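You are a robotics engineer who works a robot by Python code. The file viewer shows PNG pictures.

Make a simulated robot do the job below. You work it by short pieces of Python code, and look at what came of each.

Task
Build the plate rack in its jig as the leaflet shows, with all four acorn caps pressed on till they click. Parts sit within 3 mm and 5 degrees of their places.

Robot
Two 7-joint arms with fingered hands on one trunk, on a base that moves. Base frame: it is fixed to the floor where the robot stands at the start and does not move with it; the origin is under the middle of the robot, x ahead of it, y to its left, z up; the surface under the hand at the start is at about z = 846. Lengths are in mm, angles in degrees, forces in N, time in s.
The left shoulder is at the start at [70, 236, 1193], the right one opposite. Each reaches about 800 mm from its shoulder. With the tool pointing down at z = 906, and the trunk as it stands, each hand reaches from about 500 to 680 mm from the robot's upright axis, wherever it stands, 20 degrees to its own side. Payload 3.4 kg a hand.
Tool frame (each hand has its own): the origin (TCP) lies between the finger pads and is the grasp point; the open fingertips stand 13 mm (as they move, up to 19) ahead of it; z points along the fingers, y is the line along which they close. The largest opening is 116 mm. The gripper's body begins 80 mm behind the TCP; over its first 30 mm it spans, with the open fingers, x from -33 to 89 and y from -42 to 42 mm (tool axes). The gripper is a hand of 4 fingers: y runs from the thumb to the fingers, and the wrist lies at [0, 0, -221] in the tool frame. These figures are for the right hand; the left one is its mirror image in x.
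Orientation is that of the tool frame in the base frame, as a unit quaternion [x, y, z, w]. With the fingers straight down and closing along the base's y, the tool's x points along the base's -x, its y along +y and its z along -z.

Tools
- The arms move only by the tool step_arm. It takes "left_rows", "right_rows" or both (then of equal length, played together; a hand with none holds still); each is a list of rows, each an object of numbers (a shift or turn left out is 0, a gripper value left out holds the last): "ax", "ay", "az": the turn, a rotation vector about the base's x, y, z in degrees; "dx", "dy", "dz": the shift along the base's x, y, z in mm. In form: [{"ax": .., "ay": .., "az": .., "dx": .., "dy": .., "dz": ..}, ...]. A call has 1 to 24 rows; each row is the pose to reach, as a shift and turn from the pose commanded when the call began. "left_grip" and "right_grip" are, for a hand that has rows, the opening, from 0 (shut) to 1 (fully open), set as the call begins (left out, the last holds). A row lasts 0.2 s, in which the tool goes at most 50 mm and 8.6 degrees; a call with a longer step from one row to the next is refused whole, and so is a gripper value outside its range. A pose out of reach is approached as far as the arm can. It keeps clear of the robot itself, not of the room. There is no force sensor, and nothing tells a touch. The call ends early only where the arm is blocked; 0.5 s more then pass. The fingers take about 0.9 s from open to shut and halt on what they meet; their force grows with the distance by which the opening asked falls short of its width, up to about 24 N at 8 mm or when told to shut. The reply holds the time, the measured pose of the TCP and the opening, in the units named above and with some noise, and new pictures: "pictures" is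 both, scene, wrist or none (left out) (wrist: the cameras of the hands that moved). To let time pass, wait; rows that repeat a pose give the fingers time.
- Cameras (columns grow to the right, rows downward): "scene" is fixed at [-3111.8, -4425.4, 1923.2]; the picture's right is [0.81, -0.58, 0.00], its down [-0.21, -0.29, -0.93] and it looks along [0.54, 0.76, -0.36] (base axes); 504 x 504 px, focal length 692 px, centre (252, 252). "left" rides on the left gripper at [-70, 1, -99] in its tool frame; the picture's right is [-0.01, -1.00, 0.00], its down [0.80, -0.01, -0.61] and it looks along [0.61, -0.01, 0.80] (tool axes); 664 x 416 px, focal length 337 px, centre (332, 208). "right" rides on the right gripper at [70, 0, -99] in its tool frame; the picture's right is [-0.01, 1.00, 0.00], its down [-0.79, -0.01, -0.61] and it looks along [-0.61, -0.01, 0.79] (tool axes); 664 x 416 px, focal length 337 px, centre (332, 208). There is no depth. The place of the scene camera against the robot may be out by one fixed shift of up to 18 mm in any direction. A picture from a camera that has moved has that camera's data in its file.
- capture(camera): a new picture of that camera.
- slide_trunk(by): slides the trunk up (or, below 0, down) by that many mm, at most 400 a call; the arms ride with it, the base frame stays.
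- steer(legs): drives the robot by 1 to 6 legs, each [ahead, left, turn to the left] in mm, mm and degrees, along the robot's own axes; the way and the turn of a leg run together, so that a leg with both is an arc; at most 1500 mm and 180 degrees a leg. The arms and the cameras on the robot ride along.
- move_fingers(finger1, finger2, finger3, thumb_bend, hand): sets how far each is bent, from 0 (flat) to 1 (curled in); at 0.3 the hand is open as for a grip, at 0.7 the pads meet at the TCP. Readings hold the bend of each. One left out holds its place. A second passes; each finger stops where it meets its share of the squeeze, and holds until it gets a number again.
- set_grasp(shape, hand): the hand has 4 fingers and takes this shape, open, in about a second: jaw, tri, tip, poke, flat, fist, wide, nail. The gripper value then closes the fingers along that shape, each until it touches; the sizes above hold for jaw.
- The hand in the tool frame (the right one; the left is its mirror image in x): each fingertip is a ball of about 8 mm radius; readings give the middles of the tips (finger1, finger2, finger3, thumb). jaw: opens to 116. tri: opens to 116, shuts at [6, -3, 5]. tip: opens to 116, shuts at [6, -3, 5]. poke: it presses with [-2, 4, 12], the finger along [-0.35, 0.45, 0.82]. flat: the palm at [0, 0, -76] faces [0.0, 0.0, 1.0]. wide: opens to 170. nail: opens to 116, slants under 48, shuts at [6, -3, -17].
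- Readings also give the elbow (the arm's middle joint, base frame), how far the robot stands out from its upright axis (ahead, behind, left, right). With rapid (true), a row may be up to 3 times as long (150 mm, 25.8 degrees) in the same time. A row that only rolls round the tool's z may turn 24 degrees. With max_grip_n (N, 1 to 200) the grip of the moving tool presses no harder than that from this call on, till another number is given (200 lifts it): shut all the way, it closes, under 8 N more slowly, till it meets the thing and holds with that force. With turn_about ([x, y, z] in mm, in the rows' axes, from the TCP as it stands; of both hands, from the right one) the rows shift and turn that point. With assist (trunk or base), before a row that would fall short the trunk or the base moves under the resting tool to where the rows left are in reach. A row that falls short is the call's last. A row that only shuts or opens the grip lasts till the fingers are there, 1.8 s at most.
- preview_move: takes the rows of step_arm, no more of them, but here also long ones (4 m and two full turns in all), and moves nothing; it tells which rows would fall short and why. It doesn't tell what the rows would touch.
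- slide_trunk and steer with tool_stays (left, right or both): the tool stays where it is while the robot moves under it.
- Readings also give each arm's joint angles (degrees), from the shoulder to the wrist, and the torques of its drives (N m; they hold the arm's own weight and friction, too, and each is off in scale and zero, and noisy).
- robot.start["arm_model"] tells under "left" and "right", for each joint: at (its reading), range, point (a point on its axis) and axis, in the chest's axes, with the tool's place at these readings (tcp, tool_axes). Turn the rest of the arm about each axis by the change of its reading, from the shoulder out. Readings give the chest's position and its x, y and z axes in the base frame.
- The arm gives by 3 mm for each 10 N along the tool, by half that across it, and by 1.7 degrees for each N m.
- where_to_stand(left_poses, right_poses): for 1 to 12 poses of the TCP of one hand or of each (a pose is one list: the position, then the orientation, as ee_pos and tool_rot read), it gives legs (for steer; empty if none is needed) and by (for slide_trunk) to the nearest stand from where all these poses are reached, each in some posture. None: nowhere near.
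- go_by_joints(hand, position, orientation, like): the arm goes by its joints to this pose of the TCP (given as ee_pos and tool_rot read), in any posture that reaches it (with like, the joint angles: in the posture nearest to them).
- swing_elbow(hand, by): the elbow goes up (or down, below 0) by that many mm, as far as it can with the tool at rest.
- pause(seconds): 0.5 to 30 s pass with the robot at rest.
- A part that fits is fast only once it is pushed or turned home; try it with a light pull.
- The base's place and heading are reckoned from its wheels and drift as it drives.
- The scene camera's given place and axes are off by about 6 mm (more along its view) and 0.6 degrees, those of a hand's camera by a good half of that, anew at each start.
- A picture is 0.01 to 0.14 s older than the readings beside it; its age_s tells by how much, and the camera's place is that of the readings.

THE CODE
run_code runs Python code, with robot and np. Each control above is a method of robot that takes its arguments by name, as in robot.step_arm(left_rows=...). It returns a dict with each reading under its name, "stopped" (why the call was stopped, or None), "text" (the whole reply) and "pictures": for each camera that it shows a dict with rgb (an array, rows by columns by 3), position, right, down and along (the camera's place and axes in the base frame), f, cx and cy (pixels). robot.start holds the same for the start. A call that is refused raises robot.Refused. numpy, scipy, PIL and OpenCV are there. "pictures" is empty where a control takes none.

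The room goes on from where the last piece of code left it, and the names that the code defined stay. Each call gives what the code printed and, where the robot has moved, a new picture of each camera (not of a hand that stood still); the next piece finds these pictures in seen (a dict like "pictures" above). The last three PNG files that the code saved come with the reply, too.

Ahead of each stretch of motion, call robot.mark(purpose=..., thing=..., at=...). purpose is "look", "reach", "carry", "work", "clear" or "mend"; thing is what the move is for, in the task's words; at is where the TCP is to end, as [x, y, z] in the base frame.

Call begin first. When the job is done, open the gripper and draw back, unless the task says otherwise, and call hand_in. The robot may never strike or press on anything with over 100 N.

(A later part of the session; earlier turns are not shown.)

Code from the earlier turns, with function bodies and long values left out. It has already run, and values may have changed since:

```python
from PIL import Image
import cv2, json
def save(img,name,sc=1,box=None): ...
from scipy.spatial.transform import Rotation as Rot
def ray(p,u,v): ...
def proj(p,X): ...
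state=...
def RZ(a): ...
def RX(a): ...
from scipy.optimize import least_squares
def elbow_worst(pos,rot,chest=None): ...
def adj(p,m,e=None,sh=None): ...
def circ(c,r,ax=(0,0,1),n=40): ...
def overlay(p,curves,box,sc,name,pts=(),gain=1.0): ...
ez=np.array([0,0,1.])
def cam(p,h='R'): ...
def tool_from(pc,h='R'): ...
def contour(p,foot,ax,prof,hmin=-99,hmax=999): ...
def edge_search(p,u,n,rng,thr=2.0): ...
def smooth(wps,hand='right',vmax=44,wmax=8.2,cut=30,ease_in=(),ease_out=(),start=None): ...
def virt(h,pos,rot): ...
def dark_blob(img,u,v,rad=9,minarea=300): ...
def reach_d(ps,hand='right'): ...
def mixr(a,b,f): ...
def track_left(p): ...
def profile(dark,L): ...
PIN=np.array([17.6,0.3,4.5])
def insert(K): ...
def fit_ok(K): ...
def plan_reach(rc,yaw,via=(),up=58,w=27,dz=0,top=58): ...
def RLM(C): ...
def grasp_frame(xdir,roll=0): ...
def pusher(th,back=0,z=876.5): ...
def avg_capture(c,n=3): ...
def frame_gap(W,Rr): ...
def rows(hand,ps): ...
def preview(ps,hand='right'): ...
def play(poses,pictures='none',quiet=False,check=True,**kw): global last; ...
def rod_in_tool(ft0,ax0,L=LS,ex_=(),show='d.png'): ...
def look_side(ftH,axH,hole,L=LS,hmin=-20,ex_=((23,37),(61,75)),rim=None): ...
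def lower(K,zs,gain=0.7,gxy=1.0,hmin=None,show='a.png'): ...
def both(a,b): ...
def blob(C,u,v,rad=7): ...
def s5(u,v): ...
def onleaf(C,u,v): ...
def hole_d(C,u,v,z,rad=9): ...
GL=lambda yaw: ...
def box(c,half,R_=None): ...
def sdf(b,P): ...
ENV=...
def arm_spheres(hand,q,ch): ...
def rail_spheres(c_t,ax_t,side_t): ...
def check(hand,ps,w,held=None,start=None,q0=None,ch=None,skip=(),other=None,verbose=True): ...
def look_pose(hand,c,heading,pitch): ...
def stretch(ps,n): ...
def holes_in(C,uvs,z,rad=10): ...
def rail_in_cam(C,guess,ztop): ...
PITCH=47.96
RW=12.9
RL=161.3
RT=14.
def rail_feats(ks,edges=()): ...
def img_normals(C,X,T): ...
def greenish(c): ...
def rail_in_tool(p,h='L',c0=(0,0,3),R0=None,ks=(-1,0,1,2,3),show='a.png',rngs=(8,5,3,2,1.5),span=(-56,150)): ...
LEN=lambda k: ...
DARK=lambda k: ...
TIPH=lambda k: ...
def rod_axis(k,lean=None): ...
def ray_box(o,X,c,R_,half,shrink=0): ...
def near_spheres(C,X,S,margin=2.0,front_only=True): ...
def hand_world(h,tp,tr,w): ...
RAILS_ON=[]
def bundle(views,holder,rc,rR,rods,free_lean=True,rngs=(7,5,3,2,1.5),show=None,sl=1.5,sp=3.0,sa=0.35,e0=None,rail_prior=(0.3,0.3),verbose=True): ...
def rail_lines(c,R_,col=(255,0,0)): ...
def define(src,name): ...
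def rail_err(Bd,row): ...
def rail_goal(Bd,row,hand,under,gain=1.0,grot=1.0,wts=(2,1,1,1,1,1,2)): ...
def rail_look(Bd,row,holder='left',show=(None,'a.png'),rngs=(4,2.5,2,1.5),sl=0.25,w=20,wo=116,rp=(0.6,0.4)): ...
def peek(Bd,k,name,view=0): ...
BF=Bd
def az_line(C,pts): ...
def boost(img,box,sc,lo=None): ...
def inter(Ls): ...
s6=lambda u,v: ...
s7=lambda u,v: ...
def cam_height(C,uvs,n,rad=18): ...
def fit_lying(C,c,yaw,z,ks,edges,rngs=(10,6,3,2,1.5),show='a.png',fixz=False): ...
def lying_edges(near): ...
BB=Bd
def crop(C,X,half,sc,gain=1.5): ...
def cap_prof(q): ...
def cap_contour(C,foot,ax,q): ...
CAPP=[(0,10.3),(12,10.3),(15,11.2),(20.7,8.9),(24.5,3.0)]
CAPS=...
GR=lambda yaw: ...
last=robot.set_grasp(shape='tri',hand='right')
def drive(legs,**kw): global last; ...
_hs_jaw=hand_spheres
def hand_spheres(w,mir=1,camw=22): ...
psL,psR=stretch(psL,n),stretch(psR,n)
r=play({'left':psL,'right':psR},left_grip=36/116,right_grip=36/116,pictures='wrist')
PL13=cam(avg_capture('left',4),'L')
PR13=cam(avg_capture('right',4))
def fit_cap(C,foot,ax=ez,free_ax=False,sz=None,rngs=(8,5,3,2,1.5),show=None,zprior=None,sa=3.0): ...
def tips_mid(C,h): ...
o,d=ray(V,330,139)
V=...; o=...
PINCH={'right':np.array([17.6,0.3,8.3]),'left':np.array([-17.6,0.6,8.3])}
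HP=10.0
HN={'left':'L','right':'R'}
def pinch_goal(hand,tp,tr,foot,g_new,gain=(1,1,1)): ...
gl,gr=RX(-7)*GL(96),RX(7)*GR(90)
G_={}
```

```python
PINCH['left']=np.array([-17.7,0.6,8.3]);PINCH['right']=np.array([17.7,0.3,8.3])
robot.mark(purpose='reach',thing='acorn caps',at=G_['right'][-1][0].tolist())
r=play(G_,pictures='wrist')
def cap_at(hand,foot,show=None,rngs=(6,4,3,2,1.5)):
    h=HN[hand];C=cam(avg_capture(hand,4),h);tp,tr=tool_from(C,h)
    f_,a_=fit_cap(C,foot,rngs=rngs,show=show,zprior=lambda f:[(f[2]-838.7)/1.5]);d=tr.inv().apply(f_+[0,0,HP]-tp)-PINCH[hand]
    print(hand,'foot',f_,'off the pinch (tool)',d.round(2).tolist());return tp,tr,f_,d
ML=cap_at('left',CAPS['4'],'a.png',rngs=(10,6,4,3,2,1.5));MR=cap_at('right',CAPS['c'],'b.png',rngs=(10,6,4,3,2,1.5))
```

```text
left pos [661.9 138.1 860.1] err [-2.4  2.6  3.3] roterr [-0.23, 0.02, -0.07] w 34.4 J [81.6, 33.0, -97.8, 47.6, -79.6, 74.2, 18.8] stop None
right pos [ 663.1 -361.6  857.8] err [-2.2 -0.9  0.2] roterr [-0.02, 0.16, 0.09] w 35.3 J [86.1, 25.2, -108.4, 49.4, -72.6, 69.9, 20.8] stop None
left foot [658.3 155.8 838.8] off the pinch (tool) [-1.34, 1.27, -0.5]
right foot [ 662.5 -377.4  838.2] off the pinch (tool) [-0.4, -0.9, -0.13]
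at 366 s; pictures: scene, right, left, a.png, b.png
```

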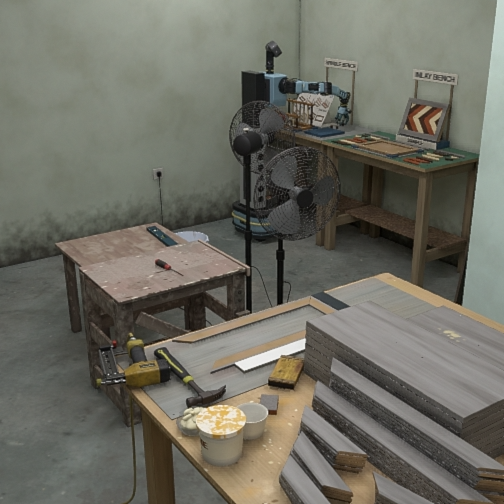

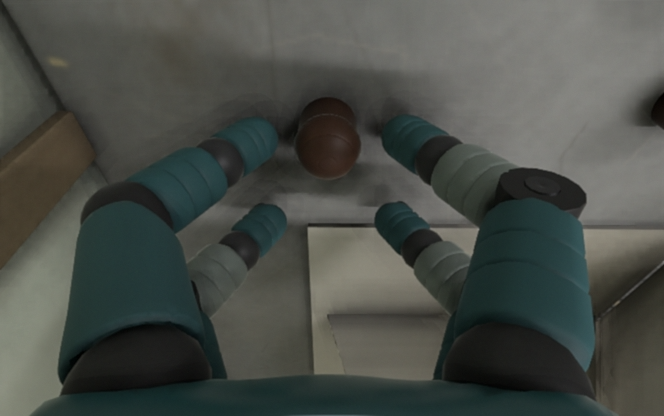

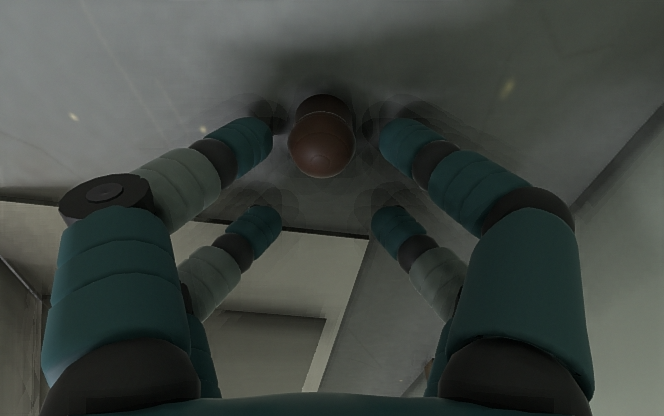

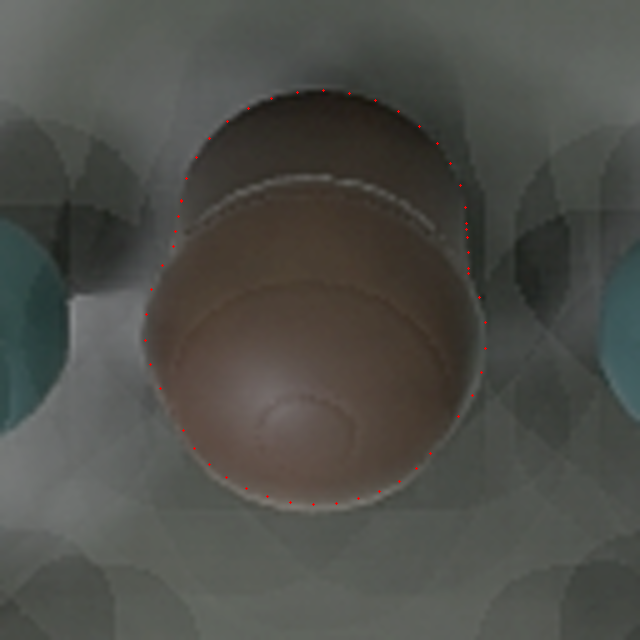

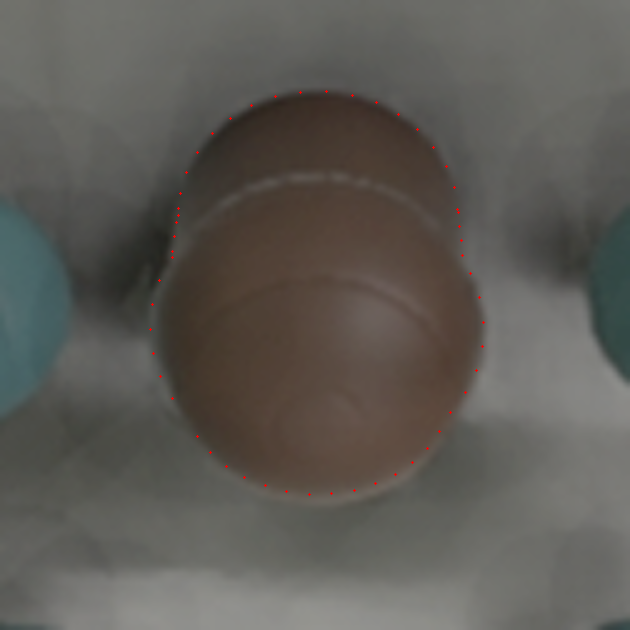

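```python
p0,g0=state['left'];d=ML[1].apply(ML[3]*[1,0.7,0.3])
r=play({'left':[(p0+d,g0)]*2},quiet=True);ML=cap_at('left',ML[2])
if abs(ML[3][0])<0.9:
    r=play({'left':[state['left']],'right':[state['right']]},left_grip=0.0,right_grip=0.0,max_grip_n=6,pictures='wrist')
    print(r['left_fingertips'],r['right_fingertips']);ML=cap_at('left',ML[2],'a.png');MR=cap_at('right',MR[2],'b.png')
```

```text
left foot [656.9 154.4 838.9] off the pinch (tool) [-0.47, 0.87, -0.11]
left pos [662.2 139.2 859.7] err [-1.   2.4  2.9] roterr [-0.23, 0.02, -0.07] w 12.5 J [81.6, 33.3, -97.8, 48.1, -79.7, 74.1, 18.9] stop None
right pos [ 663.4 -361.7  858. ] err [-1.9 -1.   0.4] roterr [-0.02, 0.16, 0.09] w 14.4 J [86.1, 25.1, -108.4, 49.3, -72.6, 69.9, 20.7] stop None
[[-18.9, 19.2, 5.2], [18.8, 8.7, 4.8], [19.1, -6.3, 4.6], [-18.6, -17.1, 4.1]] [[19.4, 19.5, 4.4], [-18.5, 9.8, 4.7], [-18.9, -10.6, 4.8], [17.8, -16.7, 4.4]]
left foot [656.7 154.2 839.6] off the pinch (tool) [0.03, 0.93, -0.9]
right foot [ 661.5 -377.5  839.4] off the pinch (tool) [-0.62, 0.41, -1.04]
at 368 s; pictures: scene, right, left, a.png, b.png
```

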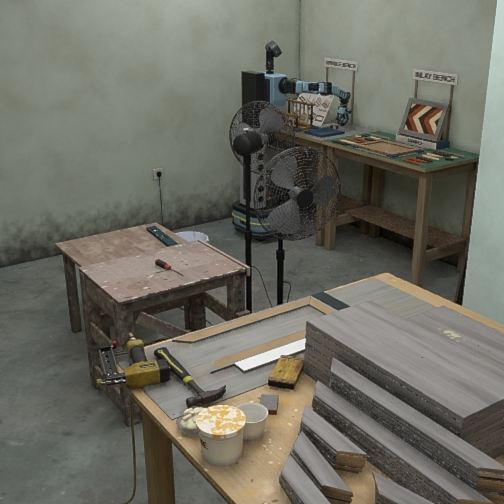

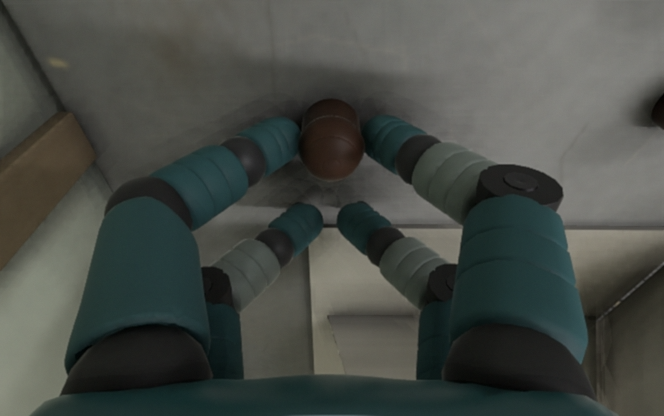

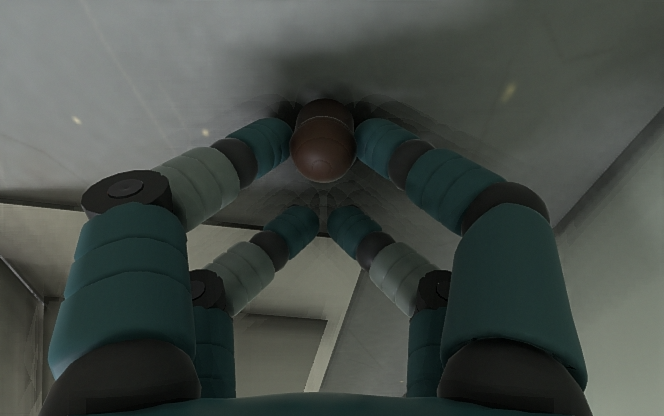

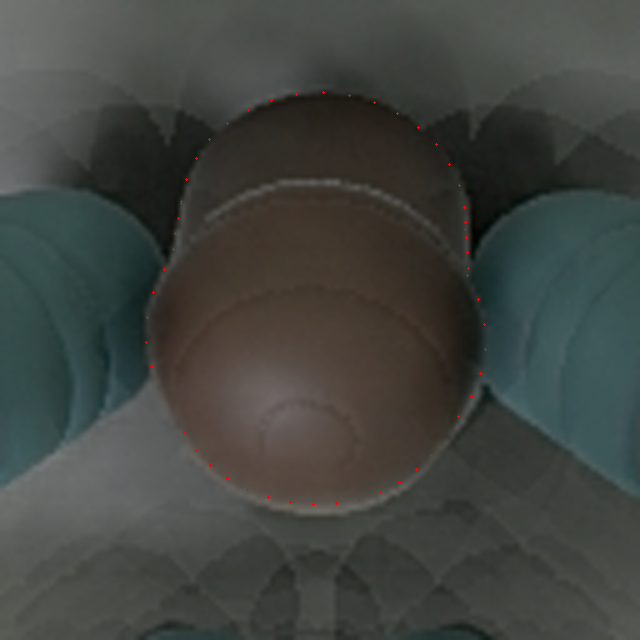

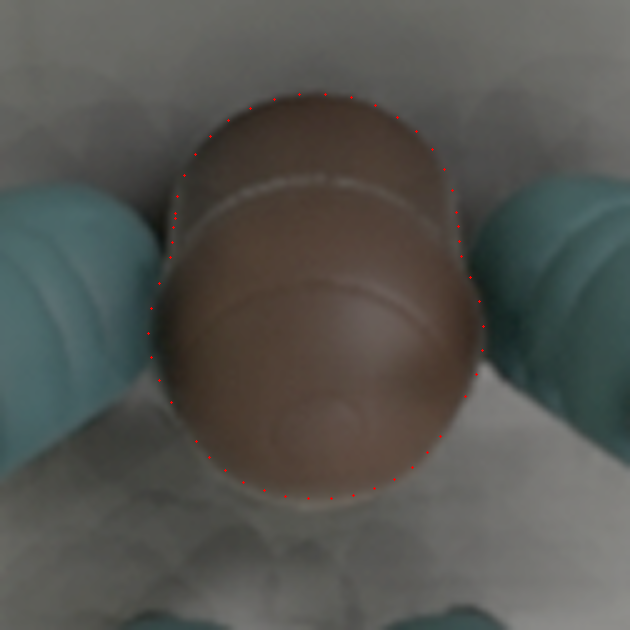

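```python
HELD={}
for hand,M in (('left',ML),('right',MR)): HELD[hand]=dict(f=M[1].inv().apply(M[2]-M[0]),a=M[1].inv().apply(ez))
def cap_in_hand(hand,p,show=None,rngs=(4,3,2,1.5)):
    C=virt(HN[hand],np.zeros(3),Rot.identity());C['rgb']=p['rgb'];C['f']=p['f']
    f_,a_=fit_cap(C,HELD[hand]['f'],HELD[hand]['a'],free_ax=True,rngs=rngs,show=show,sa=2.0)
    print(hand,'cap foot in tool',f_.round(2).tolist(),'moved',(f_-HELD[hand]['f']).round(2).tolist(),'axis change',np.degrees(a_-HELD[hand]['a']).round(1).tolist());return f_,a_
REF={h:avg_capture(h,4) for h in ('left','right')}
for h in REF: HELD[h]['ref']=cap_in_hand(h,REF[h])
cap_spheres=lambda hand:np.array([np.r_[HELD[hand]['f']+HELD[hand]['a']*z,r_] for z,r_ in ((8,11.5),(15,11))])
for k in '4c': ENV.pop('cap'+k)
pl0,_=state['left'];pr0,_=state['right']
psL=smooth([(pl0+[0,0,30],gl),([657,160,1010],gl)],hand='left',ease_in=(4,10,20),ease_out=(22,10),cut=24,vmax=34)
psR=smooth([(pr0+[0,0,30],gr),([650,-385,1010],gr)],ease_in=(4,10,20),ease_out=(22,10),cut=24,vmax=34);n=max(len(psL),len(psR));psL,psR=stretch(psL,n),stretch(psR,n)
check('left',psL,20,skip=('table',));check('right',psR,20,skip=('table',))
robot.mark(purpose='carry',thing='acorn caps',at=[394,-49,1048])
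r=play({'left':psL,'right':psR},pictures='wrist')
for h,nm in (('left','a.png'),('right','b.png')): cap_in_hand(h,avg_capture(h,4),nm)
for h in ('left','right'):
    p,g=state[h];ch=np.array(last['chest position'])
    print([check(h,[(p+[dx,0,0],g)],20,start=(p+[dx+20,0,0],g),ch=ch+[dx,0,0],verbose=False) for dx in (-20,-40,-60,-80,-100,-120)])
```

```text
left cap foot in tool [-19.74, 1.18, 15.13] moved [-0.78, -0.17, -2.19] axis change [0.1, -0.6, 0.0]
right cap foot in tool [18.36, 0.57, 16.94] moved [0.07, -0.11, -0.24] axis change [0.3, 0.6, -0.0]
left 8 rows; ik err 0.0 q [96.0, 39.0, -96.0, 54.0, -78.0, 90.0, 21.0] 
   [(('hand', 'foot'), (11.4, [663, 137, 861])), (('hand', 'leaflet'), (20.4, [663, 138, 891])), (('arm', 'leaflet'), (23.0, [663, 137, 871])), (('arm', 'wallL'), (41.7, [657, 160, 1010])), (('hand', 'wallB'), (54.0, [663, 137, 861]))]
right 8 rows; ik err 0.0 q [102.0, 35.0, -106.0, 62.0, -70.0, 84.0, 24.0] 
   [(('hand', 'foot'), (12.0, [665, -361, 862])), (('hand', 'sign2'), (21.3, [665, -361, 872])), (('hand', 'leaflet'), (27.1, [664, -363, 899])), (('arm', 'leaflet'), (27.2, [665, -361, 872])), (('arm', 'sign2'), (37.4, [665, -361, 862]))]
left pos [ 654.3  163.4 1013.8] err [-2.7  3.4  3.8] roterr [-0.23, 0.02, -0.07] w 11.4 J [96.6, 40.3, -94.4, 55.6, -78.8, 90.7, 21.4] stop None
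right pos [ 647.2 -385.  1011.2] err [-2.8  0.   1.2] roterr [-0.02, 0.16, 0.09] w 11.6 J [104.0, 35.0, -107.8, 62.9, -69.1, 83.7, 25.1] stop None
left cap foot in tool [-19.38, 1.19, 15.25] moved [-0.42, -0.17, -2.07] axis change [0.3, -0.2, 0.0]
right cap foot in tool [18.26, 0.5, 15.71] moved [-0.03, -0.17, -1.47] axis change [-0.5, -0.2, 0.1]
[25.7, 26.5, 27.1, 28.9, 31.0, 33.5]
[33.1, 33.1, 33.0, 33.1, 33.0, 34.3]
at 370 s; pictures: scene, right, left, a.png, b.png
```

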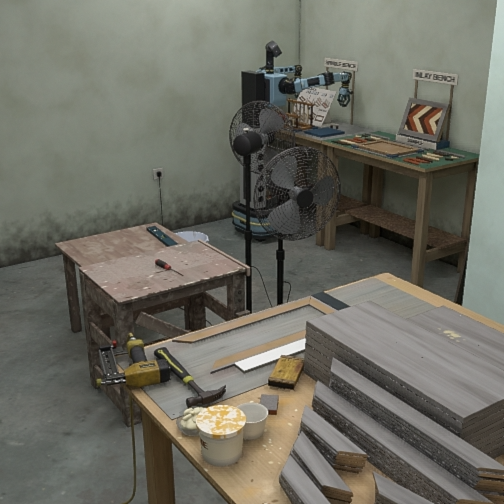

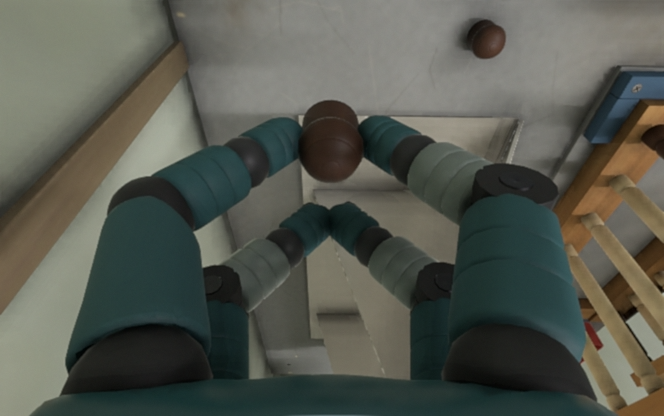

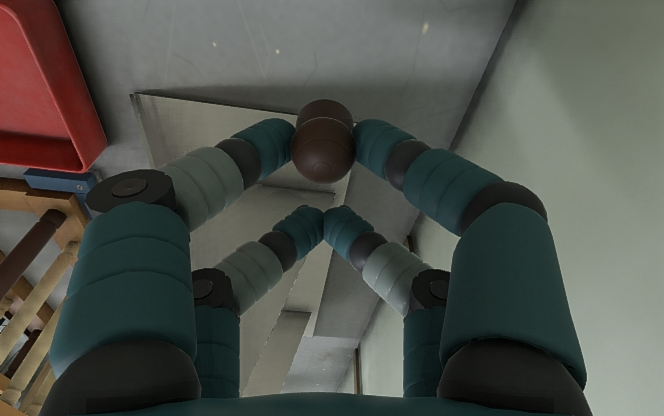

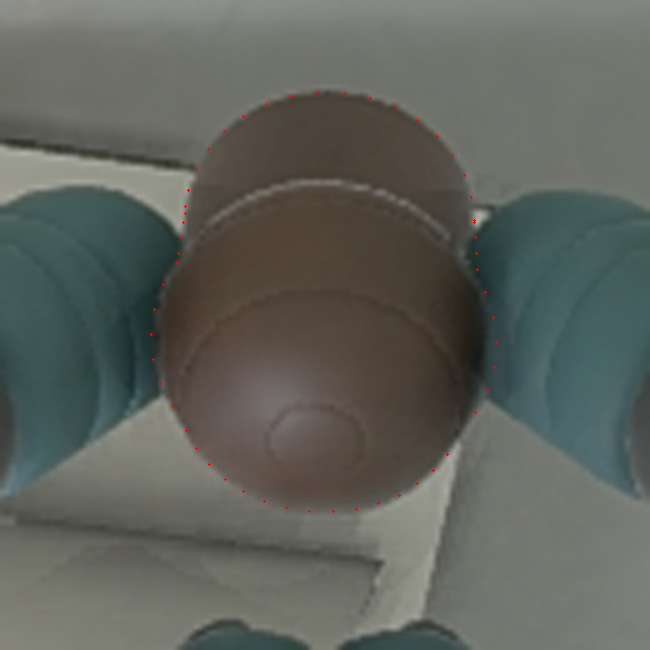

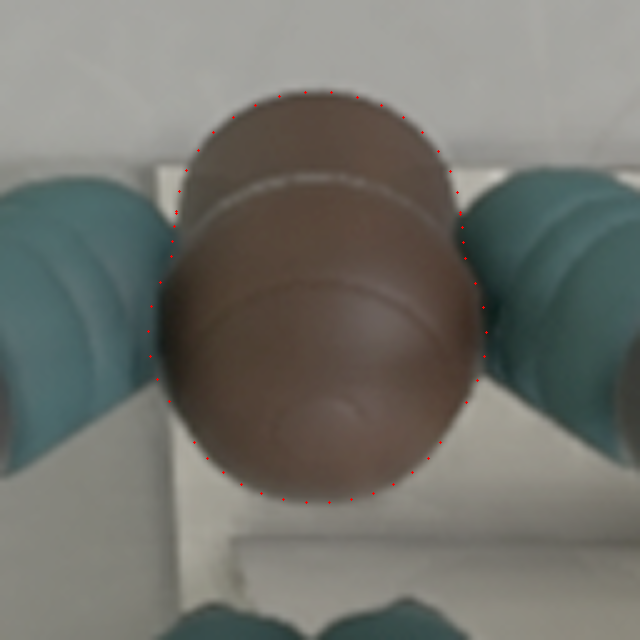

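```python
HELD['left']['f']=PINCH['left']+[-0.1,0.6,-0.3]-HP*HELD['left']['a'];HELD['right']['f']=PINCH['right']+[-0.4,0.3,-0.3]-HP*HELD['right']['a']
ZR={'B':BB['c'][2],'F':BF['c'][2]};TEN=10.5;print(ZR)
def post_top(k):
    c,R_=RAILS_ON[0 if k[0]=='F' else 1];return np.r_[(c+R_.apply([(int(k[1])-3)*PITCH,0,0]))[:2],ZR[k[0]]]
drive([[-119,0,0]])
gl2,gr2=RZ(-7.6)*gl,RZ(-1.6)*gr
hl=post_top('B0')+[0,0,TEN+22]-gl2.apply(HELD['left']['f'])+[1.5,-3,-2];hr=post_top('B6')+[0,0,TEN+22]-gr2.apply(HELD['right']['f'])+[1,-0.5,-1]
psL=smooth([([490,85,1085],gl2),(hl+[14,14,22],gl2),(hl,gl2)],hand='left',ease_in=(10,20,30),ease_out=(22,14,8,3),cut=30,vmax=36)
psR=smooth([([460,-365,1085],gr2),(hr+[14,-10,20],gr2),(hr,gr2)],ease_in=(10,18,24),ease_out=(20,14,8,3),cut=30,vmax=26);n=max(len(psL),len(psR));psL,psR=stretch(psL,n),stretch(psR,n)
cl=check('left',psL,20,held=cap_spheres('left'));cr=check('right',psR,20,held=cap_spheres('right'));print(max(elbow_worst(p,g)[0][1] for p,g in psL),reach_d(psL,'left'),reach_d(psR),hl,hr)
assert min(cl,cr)>10 and max(elbow_worst(p,g)[0][1] for p,g in psL)<270
robot.mark(purpose='carry',thing='acorn caps',at=(hl-[0,0,32]).tolist())
r=play({'left':psL+[psL[-1]],'right':psR+[psR[-1]]},pictures='wrist')
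pl=avg_capture('left',4);pr=avg_capture('right',4)
save(np.clip(pl['rgb']*1.3,0,255).astype(np.uint8),'a.png',3,(200,0,460,400));save(np.clip(pr['rgb']*1.3,0,255).astype(np.uint8),'b.png',3,(200,0,460,400))
```

```text
{'B': np.float64(1030.105032914936), 'F': np.float64(954.3570167530289)}
None [-60.7, -149.7, -0.1] [-55.1, -148.1, 1191.3]
left [ 543.5  159.4 1007.2]
right [ 536.2 -385.7 1009.8]
left 13 rows; ik err 0.0 q [106.0, 37.0, -90.0, 99.0, -72.0, 92.0, 62.0] 
   [(('held', 'B0'), (17.7, [396, -49, 1081])), (('hand', 'B0'), (26.0, [396, -49, 1081])), (('held', 'railB'), (27.1, [396, -49, 1081])), (('hand', 'railB'), (32.0, [396, -49, 1081])), (('hand', 'leaflet'), (33.3, [539, 153, 1014]))]
right 13 rows; ik err 0.0 q [119.0, 47.0, -105.0, 106.0, -66.0, 85.0, 58.0] 
   [(('held', 'B6'), (18.6, [388, -301, 1082])), (('hand', 'B6'), (26.7, [388, -301, 1082])), (('held', 'railB'), (28.1, [388, -301, 1082])), (('hand', 'railB'), (32.7, [388, -301, 1082])), (('hand', 'leaflet'), (37.4, [533, -385, 1013]))]
249.90467082885135 (417, 536) (395, 519) [ 395.6  -49.  1080.7] [ 388.2 -301.2 1081.7]
left pos [ 392.   -47.  1086.4] err [-3.6  2.   5.7] roterr [-0.27, -0.11, -0.26] w 11.3 J [106.2, 38.7, -89.5, 100.8, -71.6, 91.9, 61.6] stop None
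right pos [ 383.1 -302.6 1083.6] err [-5.1 -1.4  1.9] roterr [-0.03, 0.11, -0.18] w 11.6 J [119.2, 47.5, -104.7, 106.5, -65.9, 85.6, 58.3] stop None
at 375 s; pictures: scene, right, left, a.png, b.png
```

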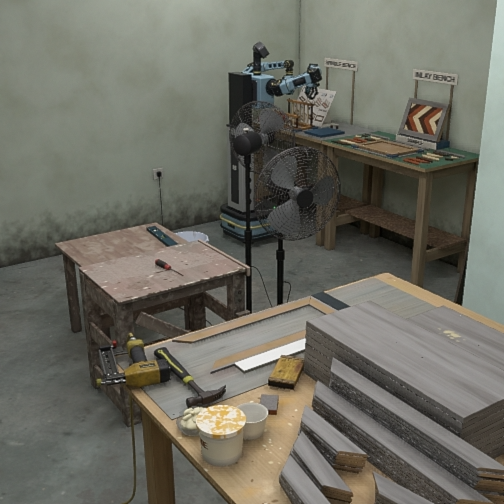

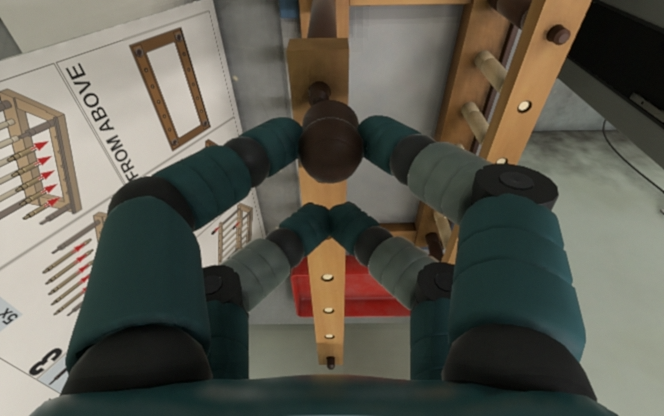

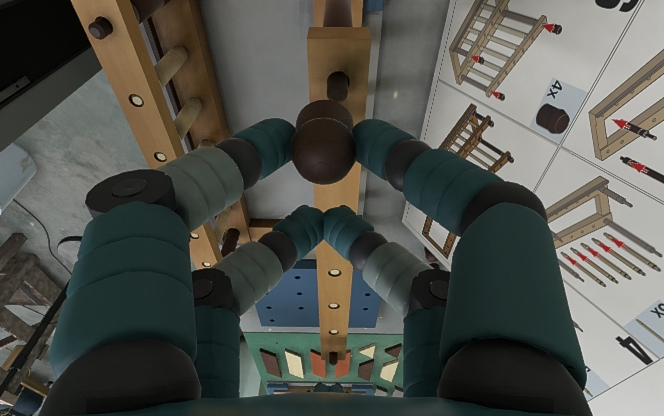

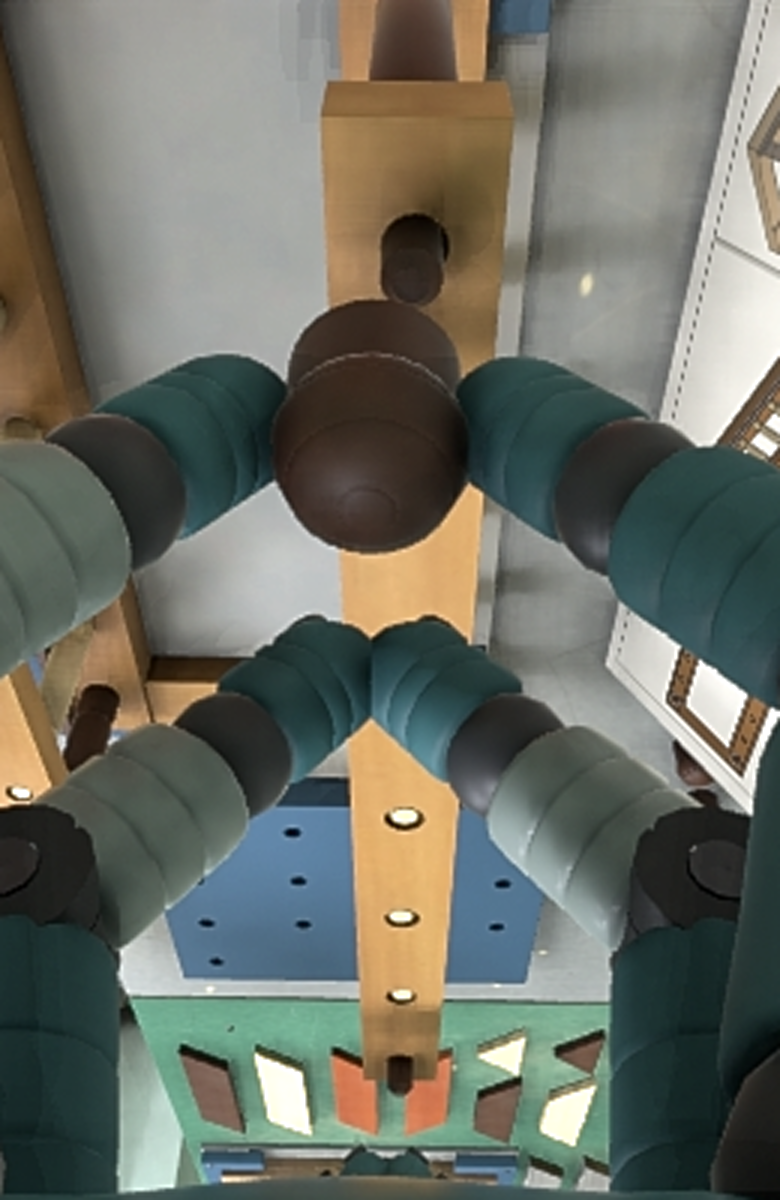

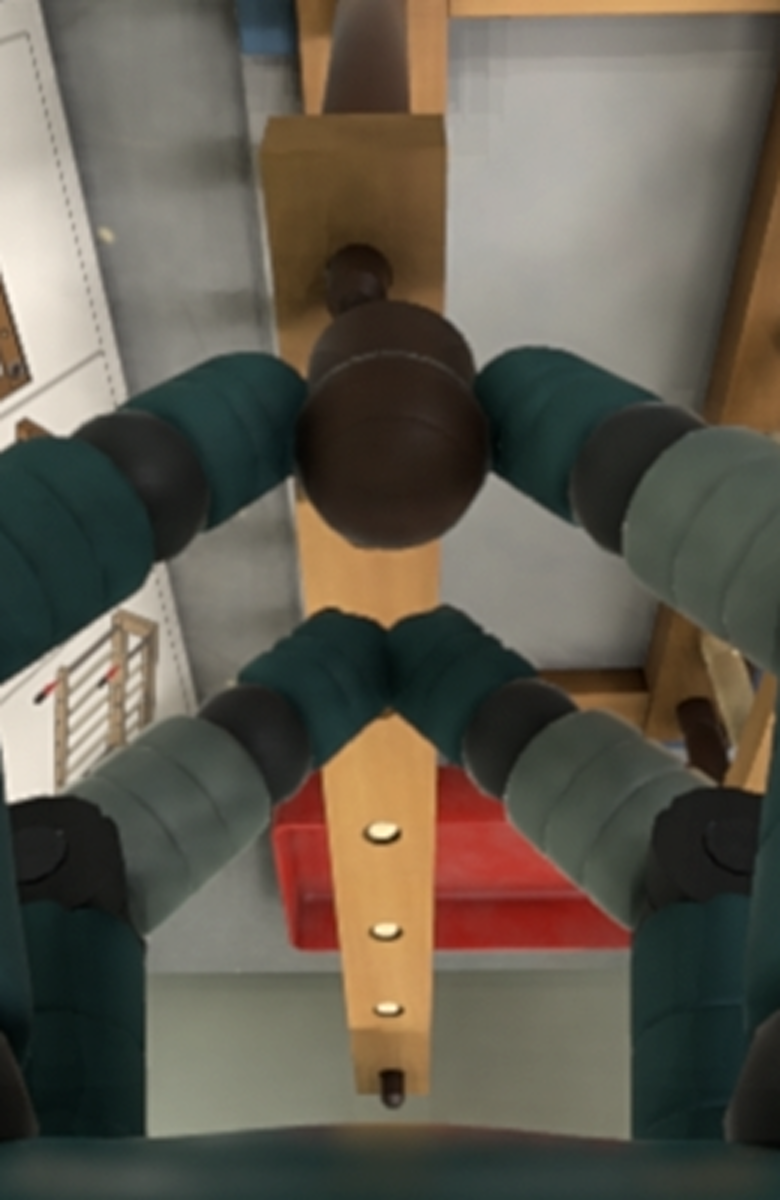

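```python
TENP=[(0,4.05),(9.0,4.05),(10.5,2.6)]
def pair_spheres(h,tp,tr,wn,wf):
    mir=1 if h=='R' else -1;a,b=_hs_jaw(wn,mir,22),_hs_jaw(wf,mir,22)
    S=np.r_[a[(a[:,2]>-76)&(mir*a[:,0]>0)],b[(b[:,2]>-76)&(mir*b[:,0]<0)]];return np.c_[tp+tr.apply(S[:,:3]),S[:,3]]
def fit_post(hand,k,p=None,e0=None,cap=None,wn=20.5,wf=0,rngs=(12,8,5,3,2,1.5),show=None,dt0=None,tenon=True,capw=None,verbose=True):
    """camera pose from the rail; the tenon's place; cap = (foot, axis) in the tool (only to mask it)"""
    h=HN[hand];p=p or avg_capture(hand,4);C0=cam(p,h);c,R_=RAILS_ON[0 if k[0]=='F' else 1];R_=RZ(np.degrees(np.arctan2(*R_.apply([1,0,0])[1::-1])));Z6=np.zeros(6)
    e=np.zeros(6) if e0 is None else np.array(e0,float);dt=np.zeros(2) if dt0 is None else np.array(dt0,float);T0=post_top(k);half=np.array([RL,RW,RT/2])
    for rng in rngs:
        C=adj(C0,Z6,e);o=np.array(C['position']);tp,tr=tool_from(C,h);occ=pair_spheres(h,tp,tr,wn,wf)
        capS=[np.r_[tp+tr.apply(cap[0]+cap[1]*z),r_] for z,r_ in ((2,10.3),(8,10.5),(14.5,11))] if cap else []
        for kk in CAPS_ON: capS+=[np.r_[post_top(kk)+[0,0,z],r_] for z,r_ in ((2,10.6),(8,10.8),(14.5,11.3))]
        capS=np.array(capS).reshape(-1,4)
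        def free(X,u,m_=1.0):
            m=(u[:,0]>3)&(u[:,0]<661)&(u[:,1]>3)&(u[:,1]<(372 if h=='R' else 390))&~near_spheres(C,X,occ,m_+rng*0.3,False)
            return m&~near_spheres(C,X,capS,0.5+rng*0.5,False) if len(capS) else m
        ol=R_.inv().apply(o-c);sx=np.sign(ol[0]) if abs(ol[0])>RL+8 else 0;a,b=RL-1.5,RW-1.2
        ed=[([-a,RW,0],[a,RW,0]),([a,-RW,0],[-a,-RW,0])]+[([s*RL,-b,0],[s*RL,b,0]) for s in (1,-1) for i in range(3)]
        if sx: ed+=[([sx*RL,-b,-RT],[sx*RL,b,-RT])]*3
        if abs(ol[1])>35: ed+=[([-a,np.sign(ol[1])*RW,-RT],[a,np.sign(ol[1])*RW,-RT])]
        Xl,T,tag=rail_feats(range(-2,3),ed);X=c+R_.apply(Xl);ok=(X-o)@C['along']>30;X,T,tag=X[ok],T[ok],tag[ok];u,n=img_normals(C,X,R_.apply(T))
        dist=np.linalg.norm(X-o,axis=1);m=free(X,u)&((tag==1)|((rng<=2)&(dist<200)))
        off,w,co,ci=edge_search(C,u[m],n[m],rng);w=w*~(greenish(co)&(co[:,2]>co[:,0]*1.1))*~(greenish(ci)&(ci[:,2]>ci[:,0]*1.1))*np.where(dist[m]<190,1.3,0.7);D1=(X[m],n[m],u[m]+n[m]*off[:,None],w)
        P=[]
        for j in range(-2,3):
            Xk=c+R_.apply([j*PITCH,0,0.3]);uk=proj(C,Xk)
            if (Xk-o)@C['along']>30 and free(Xk[None],uk[None],8)[0]:
                b_=dark_blob(255-C['rgb'][...,::-1],uk[0],uk[1],int(337*6/np.linalg.norm(Xk-o))+3,minarea=60)
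                if b_ and np.hypot(b_[0]-uk[0],b_[1]-uk[1])<rng*1.3+1: P.append((Xk,np.array(b_[:2])))
        D2=None
        if tenon:
            X,n,hh=contour(C,T0+np.r_[dt,0],ez,TENP,2.5,99);u=proj(C,X);m=free(X,u)
            if m.sum()>5 and rng<=5:
                off,w,co,ci=edge_search(C,u[m],n[m],rng);D2=(X[m]-np.r_[dt,0],n[m],u[m]+n[m]*off[:,None],w*1.5)
        def f(x):
            Cx=adj(C0,Z6,x[:6]);out=[]
            for D,sh,bi in ((D1,np.zeros(3),0),(D2,np.r_[x[6:8],0],x[8])):
                if D: d=(((proj(Cx,D[0]+sh)-D[2])*D[1]).sum(1)+bi)/(0.25*rng+0.1);out.append(0.5*D[3]*np.sign(d)*np.sqrt(np.log1p(d*d)))
            for Xk,uk in P: d=(proj(Cx,Xk)-uk)/(0.15*rng+0.5);out.append(1.2*np.sign(d)*np.sqrt(np.log1p(d*d)))
            return np.concatenate(out+[x[:6]/np.array([4,4,3,0.25,0.25,0.3]),x[6:8]/0.6,x[8:]/0.3])
        x=least_squares(f,np.r_[e,dt,0]).x;e,dt=x[:6],x[6:8]
    C=adj(C0,Z6,e);tp,tr=tool_from(C,h);out=dict(C=C,e=e,dt=dt,tp=tp,tr=tr,top=T0+np.r_[dt,0],p=p,k=k,hand=hand)
    if show:
        u0=proj(C,T0).round().astype(int);lo=np.maximum(u0-[70,85],0);sc_=5;im=overlay(C,[],(*lo,lo[0]+140,lo[1]+210),sc_,None,gain=1.5)
        U=[proj(C,D1[0])[D1[3]>0]]+([proj(C,D2[0]+np.r_[dt,0])] if D2 else [])+([proj(C,contour(C,tp+tr.apply(cap[0]),tr.apply(cap[1]),CAPP)[0])] if cap else [])
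        for a in np.concatenate(U): cv2.circle(im,tuple(np.round((a-lo)*sc_-.5).astype(int).tolist()),1,(255,0,0),-1)
        Image.fromarray(im).save(show)
    if verbose: print(hand,'e',e.round(2).tolist(),'tenon off',dt.round(2).tolist(),'holes',len(P),'tenon pts',0 if D2 is None else len(D2[0]),'tcp err',tp-state[hand][0])
    return out
CAPS_ON=[]
def cap_now(hand,p,sz=0.35,rngs=(4,3,2,1.5),sa=2.0):
    C=virt(HN[hand],np.zeros(3),Rot.identity());C['rgb']=p['rgb'];C['f']=p['f'];f0,a0=HELD[hand]['f'],HELD[hand]['a']
    f_,a_=fit_cap(C,f0,a0,free_ax=True,rngs=rngs,sa=sa,zprior=lambda f:[(f[2]-f0[2])/(sz*0.3)])
    return f_,a_
def look_cap(hand,k,prev=None,show=None,**kw):
    p=avg_capture(hand,4);cap=cap_now(hand,p)
    M=fit_post(hand,k,p,e0=prev['e'] if prev else None,dt0=prev['dt'] if prev else None,cap=cap,show=show,rngs=(6,4,3,2,1.5) if prev else (14,10,7,5,3,2,1.5),**kw)
    if prev and kw.get('tenon',True) is False: M['dt']=prev['dt'];M['top']=prev['top']
    M['f']=M['tp']+M['tr'].apply(cap[0]);M['a']=M['tr'].apply(cap[1]);M['cap']=cap
    print('   cap foot - post',(M['f']-M['top']).round(2).tolist(),'tilt',np.degrees(M['a'][:2]).round(1).tolist(),'in tool',(cap[0]-HELD[hand]['f']).round(2).tolist(),np.degrees(cap[1]-HELD[hand]['a']).round(1).tolist());return M
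QL=look_cap('left','B0',show='a.png');QR=look_cap('right','B6',show='b.png')
```

```text
left e [-0.38, 1.77, -0.5, -0.22, -0.02, 0.16] tenon off [-0.43, -1.02] holes 3 tenon pts 20 tcp err [-6.1  2.5  3.8]
   cap foot - post [-4.41, -0.33, 34.24] tilt [-0.8, -2.9] in tool [0.68, 0.2, -0.02] [3.0, 0.6, 0.5]
right e [-0.07, 0.15, 0.8, -0.02, 0.01, 0.14] tenon off [0.15, 0.45] holes 3 tenon pts 12 tcp err [-6.2 -2.   2.1]
   cap foot - post [-5.23, -1.77, 33.81] tilt [0.2, 2.8] in tool [-1.2, -0.1, -0.02] [-2.8, -0.2, 0.4]
at 375 s; pictures: a.png, b.png
```

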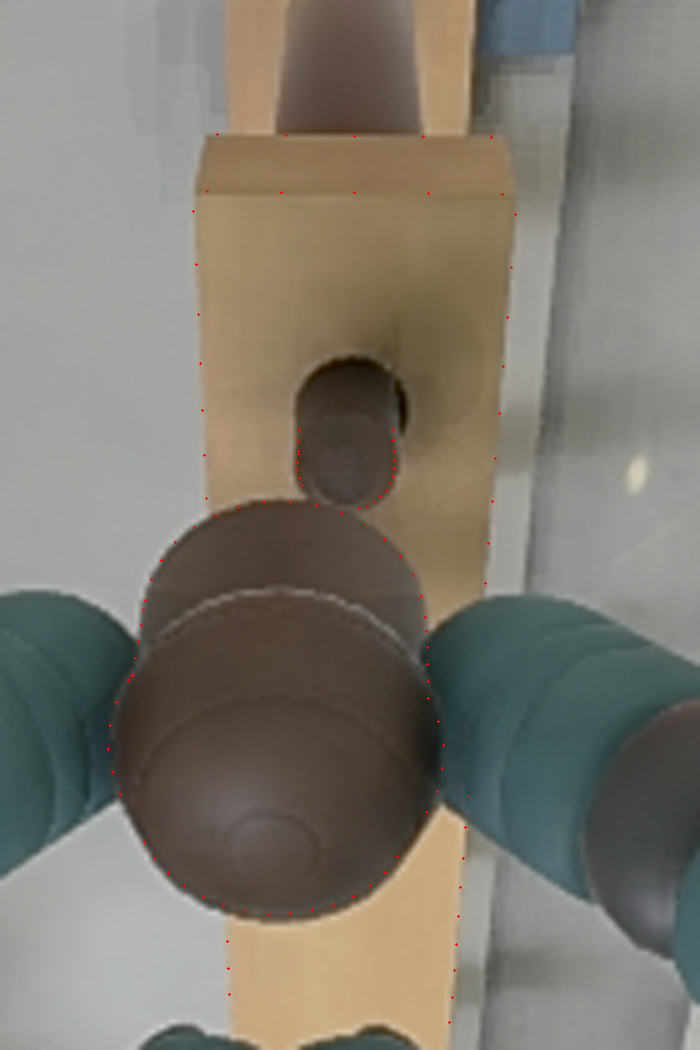

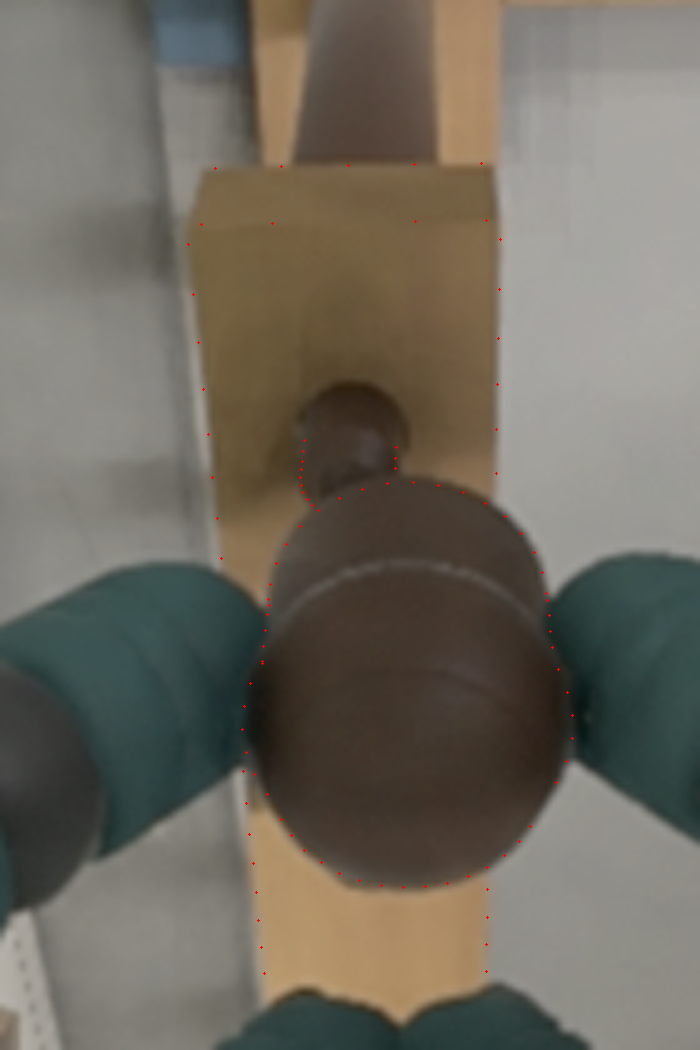

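```python
def strip(p,u0):
    g=np.sqrt(p['rgb'][92:192,u0-42:u0+42].astype(float)/255);g=(g-0.15)/0.45;return cv2.resize(np.clip(g*255,0,255).astype(np.uint8),None,fx=6,fy=6,interpolation=cv2.INTER_CUBIC)
def ringlines(h,f_,a_,u0,im,prof=None):
    V=virt(HN[h],np.zeros(3),Rot.identity())
    for z,r_ in prof or CAPP:
        for a in proj(V,circ(f_+a_*z,r_,a_,40)): cv2.circle(im,tuple(np.round((a-[u0-42,92])*6-.5).astype(int).tolist()),1,(255,0,0),-1)
    return im
for h,Q,u0,nm in (('left',QL,324,'a.png'),('right',QR,331,'b.png')):
    Image.fromarray(np.concatenate([strip(REF[h],u0),strip(Q['p'],u0),ringlines(h,HELD[h]['f'],HELD[h]['a'],u0,strip(Q['p'],u0))],1)).save(nm)
```

```text
at 375 s; pictures: a.png, b.png
```

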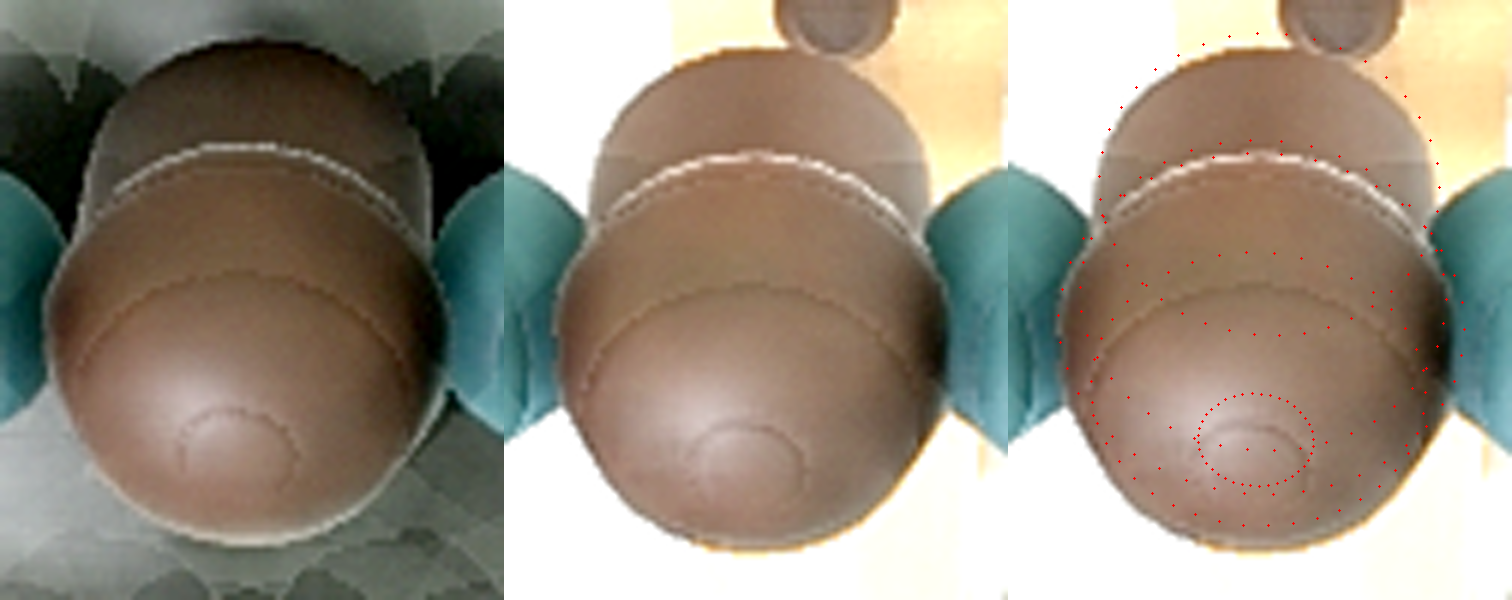

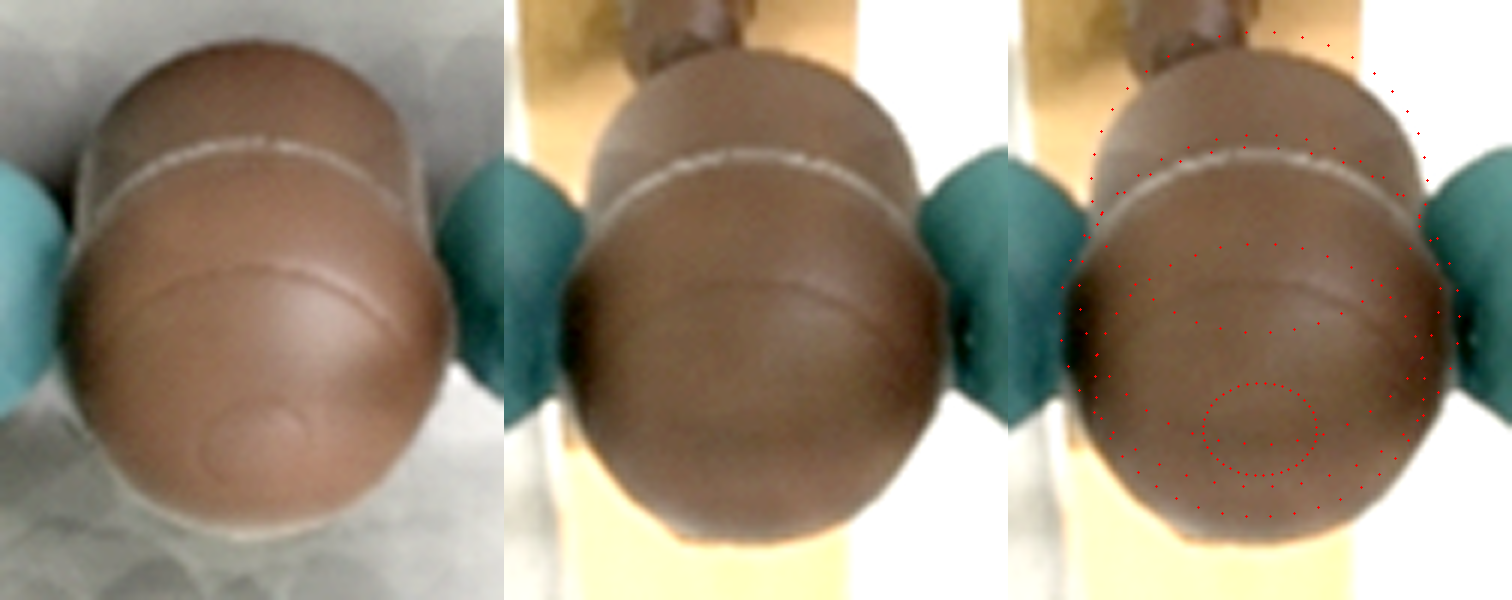

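```python
CAPP=[(0,10.3),(12,10.3),(15,11.1),(21.8,9.05),(25.4,3.05)]
for h in ('left','right'):
    f_,a_=cap_now(h,REF[h]);print('ref',h,(f_-HELD[h]['f']).round(2).tolist(),np.degrees(a_-HELD[h]['a']).round(1).tolist())
QL=look_cap('left','B0',QL);QR=look_cap('right','B6',QR)
def cap_goal(Q,h,gxy=1.0,grot=0.0):
    p0,g0=state[Q['hand']];dR=Rot.from_rotvec(np.cross(Q['a'],ez)*grot);d=Q['top']+[0,0,h]-Q['f'];d[:2]*=gxy
    return p0+d+dR.apply(Q['tp']-Q['f'])-(Q['tp']-Q['f']),dR*g0
G_={}
for Q in (QL,QR):
    p0,g0=state[Q['hand']];p1,g1=cap_goal(Q,TEN+2.8);G_[Q['hand']]=[(p0+(p1-p0)*[fx,fx,fz],g1) for fx,fz in ((0.5,0.15),(1,0.5),(1,0.85),(1,1),(1,1))];print(p1-p0)
r=play(G_,pictures='wrist')
QL=look_cap('left','B0',QL,show='a.png',tenon=False);QR=look_cap('right','B6',QR,show='b.png',tenon=False)
```

```text
ref left [0.31, 0.33, -0.0] [0.1, -0.3, 0.0]
ref right [-0.49, -0.03, -0.0] [0.3, 0.4, -0.0]
left e [-0.38, 1.76, -0.55, -0.22, -0.02, 0.16] tenon off [-0.43, -1.0] holes 3 tenon pts 20 tcp err [-6.1  2.5  3.7]
   cap foot - post [-4.44, -0.4, 34.18] tilt [-0.2, -0.6] in tool [0.71, 0.22, -0.0] [0.8, 0.1, 0.1]
right e [-0.03, 0.51, 0.0, -0.06, 0.01, 0.15] tenon off [0.2, 0.17] holes 3 tenon pts 10 tcp err [-6.2 -1.7  1.3]
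   cap foot - post [-5.21, -1.41, 32.92] tilt [-0.2, -0.1] in tool [-1.0, -0.15, 0.0] [0.1, 0.1, -0.0]
[  4.4   0.4 -20.9]
[  5.2   1.4 -19.6]
left pos [ 397.6  -48.  1065.9] err [-2.4  0.6  6.1] roterr [-0.18, -0.04, -0.34] w 11.1 J [104.1, 38.6, -90.6, 100.8, -73.6, 89.8, 61.1] stop None
right pos [ 388.9 -302.9 1064. ] err [-4.5 -3.1  2. ] roterr [-0.03, 0.11, -0.18] w 11.6 J [117.0, 47.3, -105.7, 106.5, -68.0, 83.4, 58.0] stop None
left e [-1.74, 1.77, -2.03, -0.07, 0.04, 0.1] tenon off [0.0, 0.0] holes 5 tenon pts 0 tcp err [-5.4  1.5  4.2]
   cap foot - post [0.75, -0.86, 13.77] tilt [-0.3, -0.9] in tool [0.59, 0.16, -0.01] [0.9, 0.3, 0.1]
right e [0.58, -0.24, -1.0, 0.04, 0.02, 0.15] tenon off [0.0, 0.0] holes 4 tenon pts 0 tcp err [-5.7 -3.2  2. ]
   cap foot - post [0.61, -1.68, 13.99] tilt [-0.9, -0.5] in tool [-0.82, -0.35, 0.0] [0.4, 0.9, -0.0]
at 377 s; pictures: scene, right, left, a.png, b.png
```

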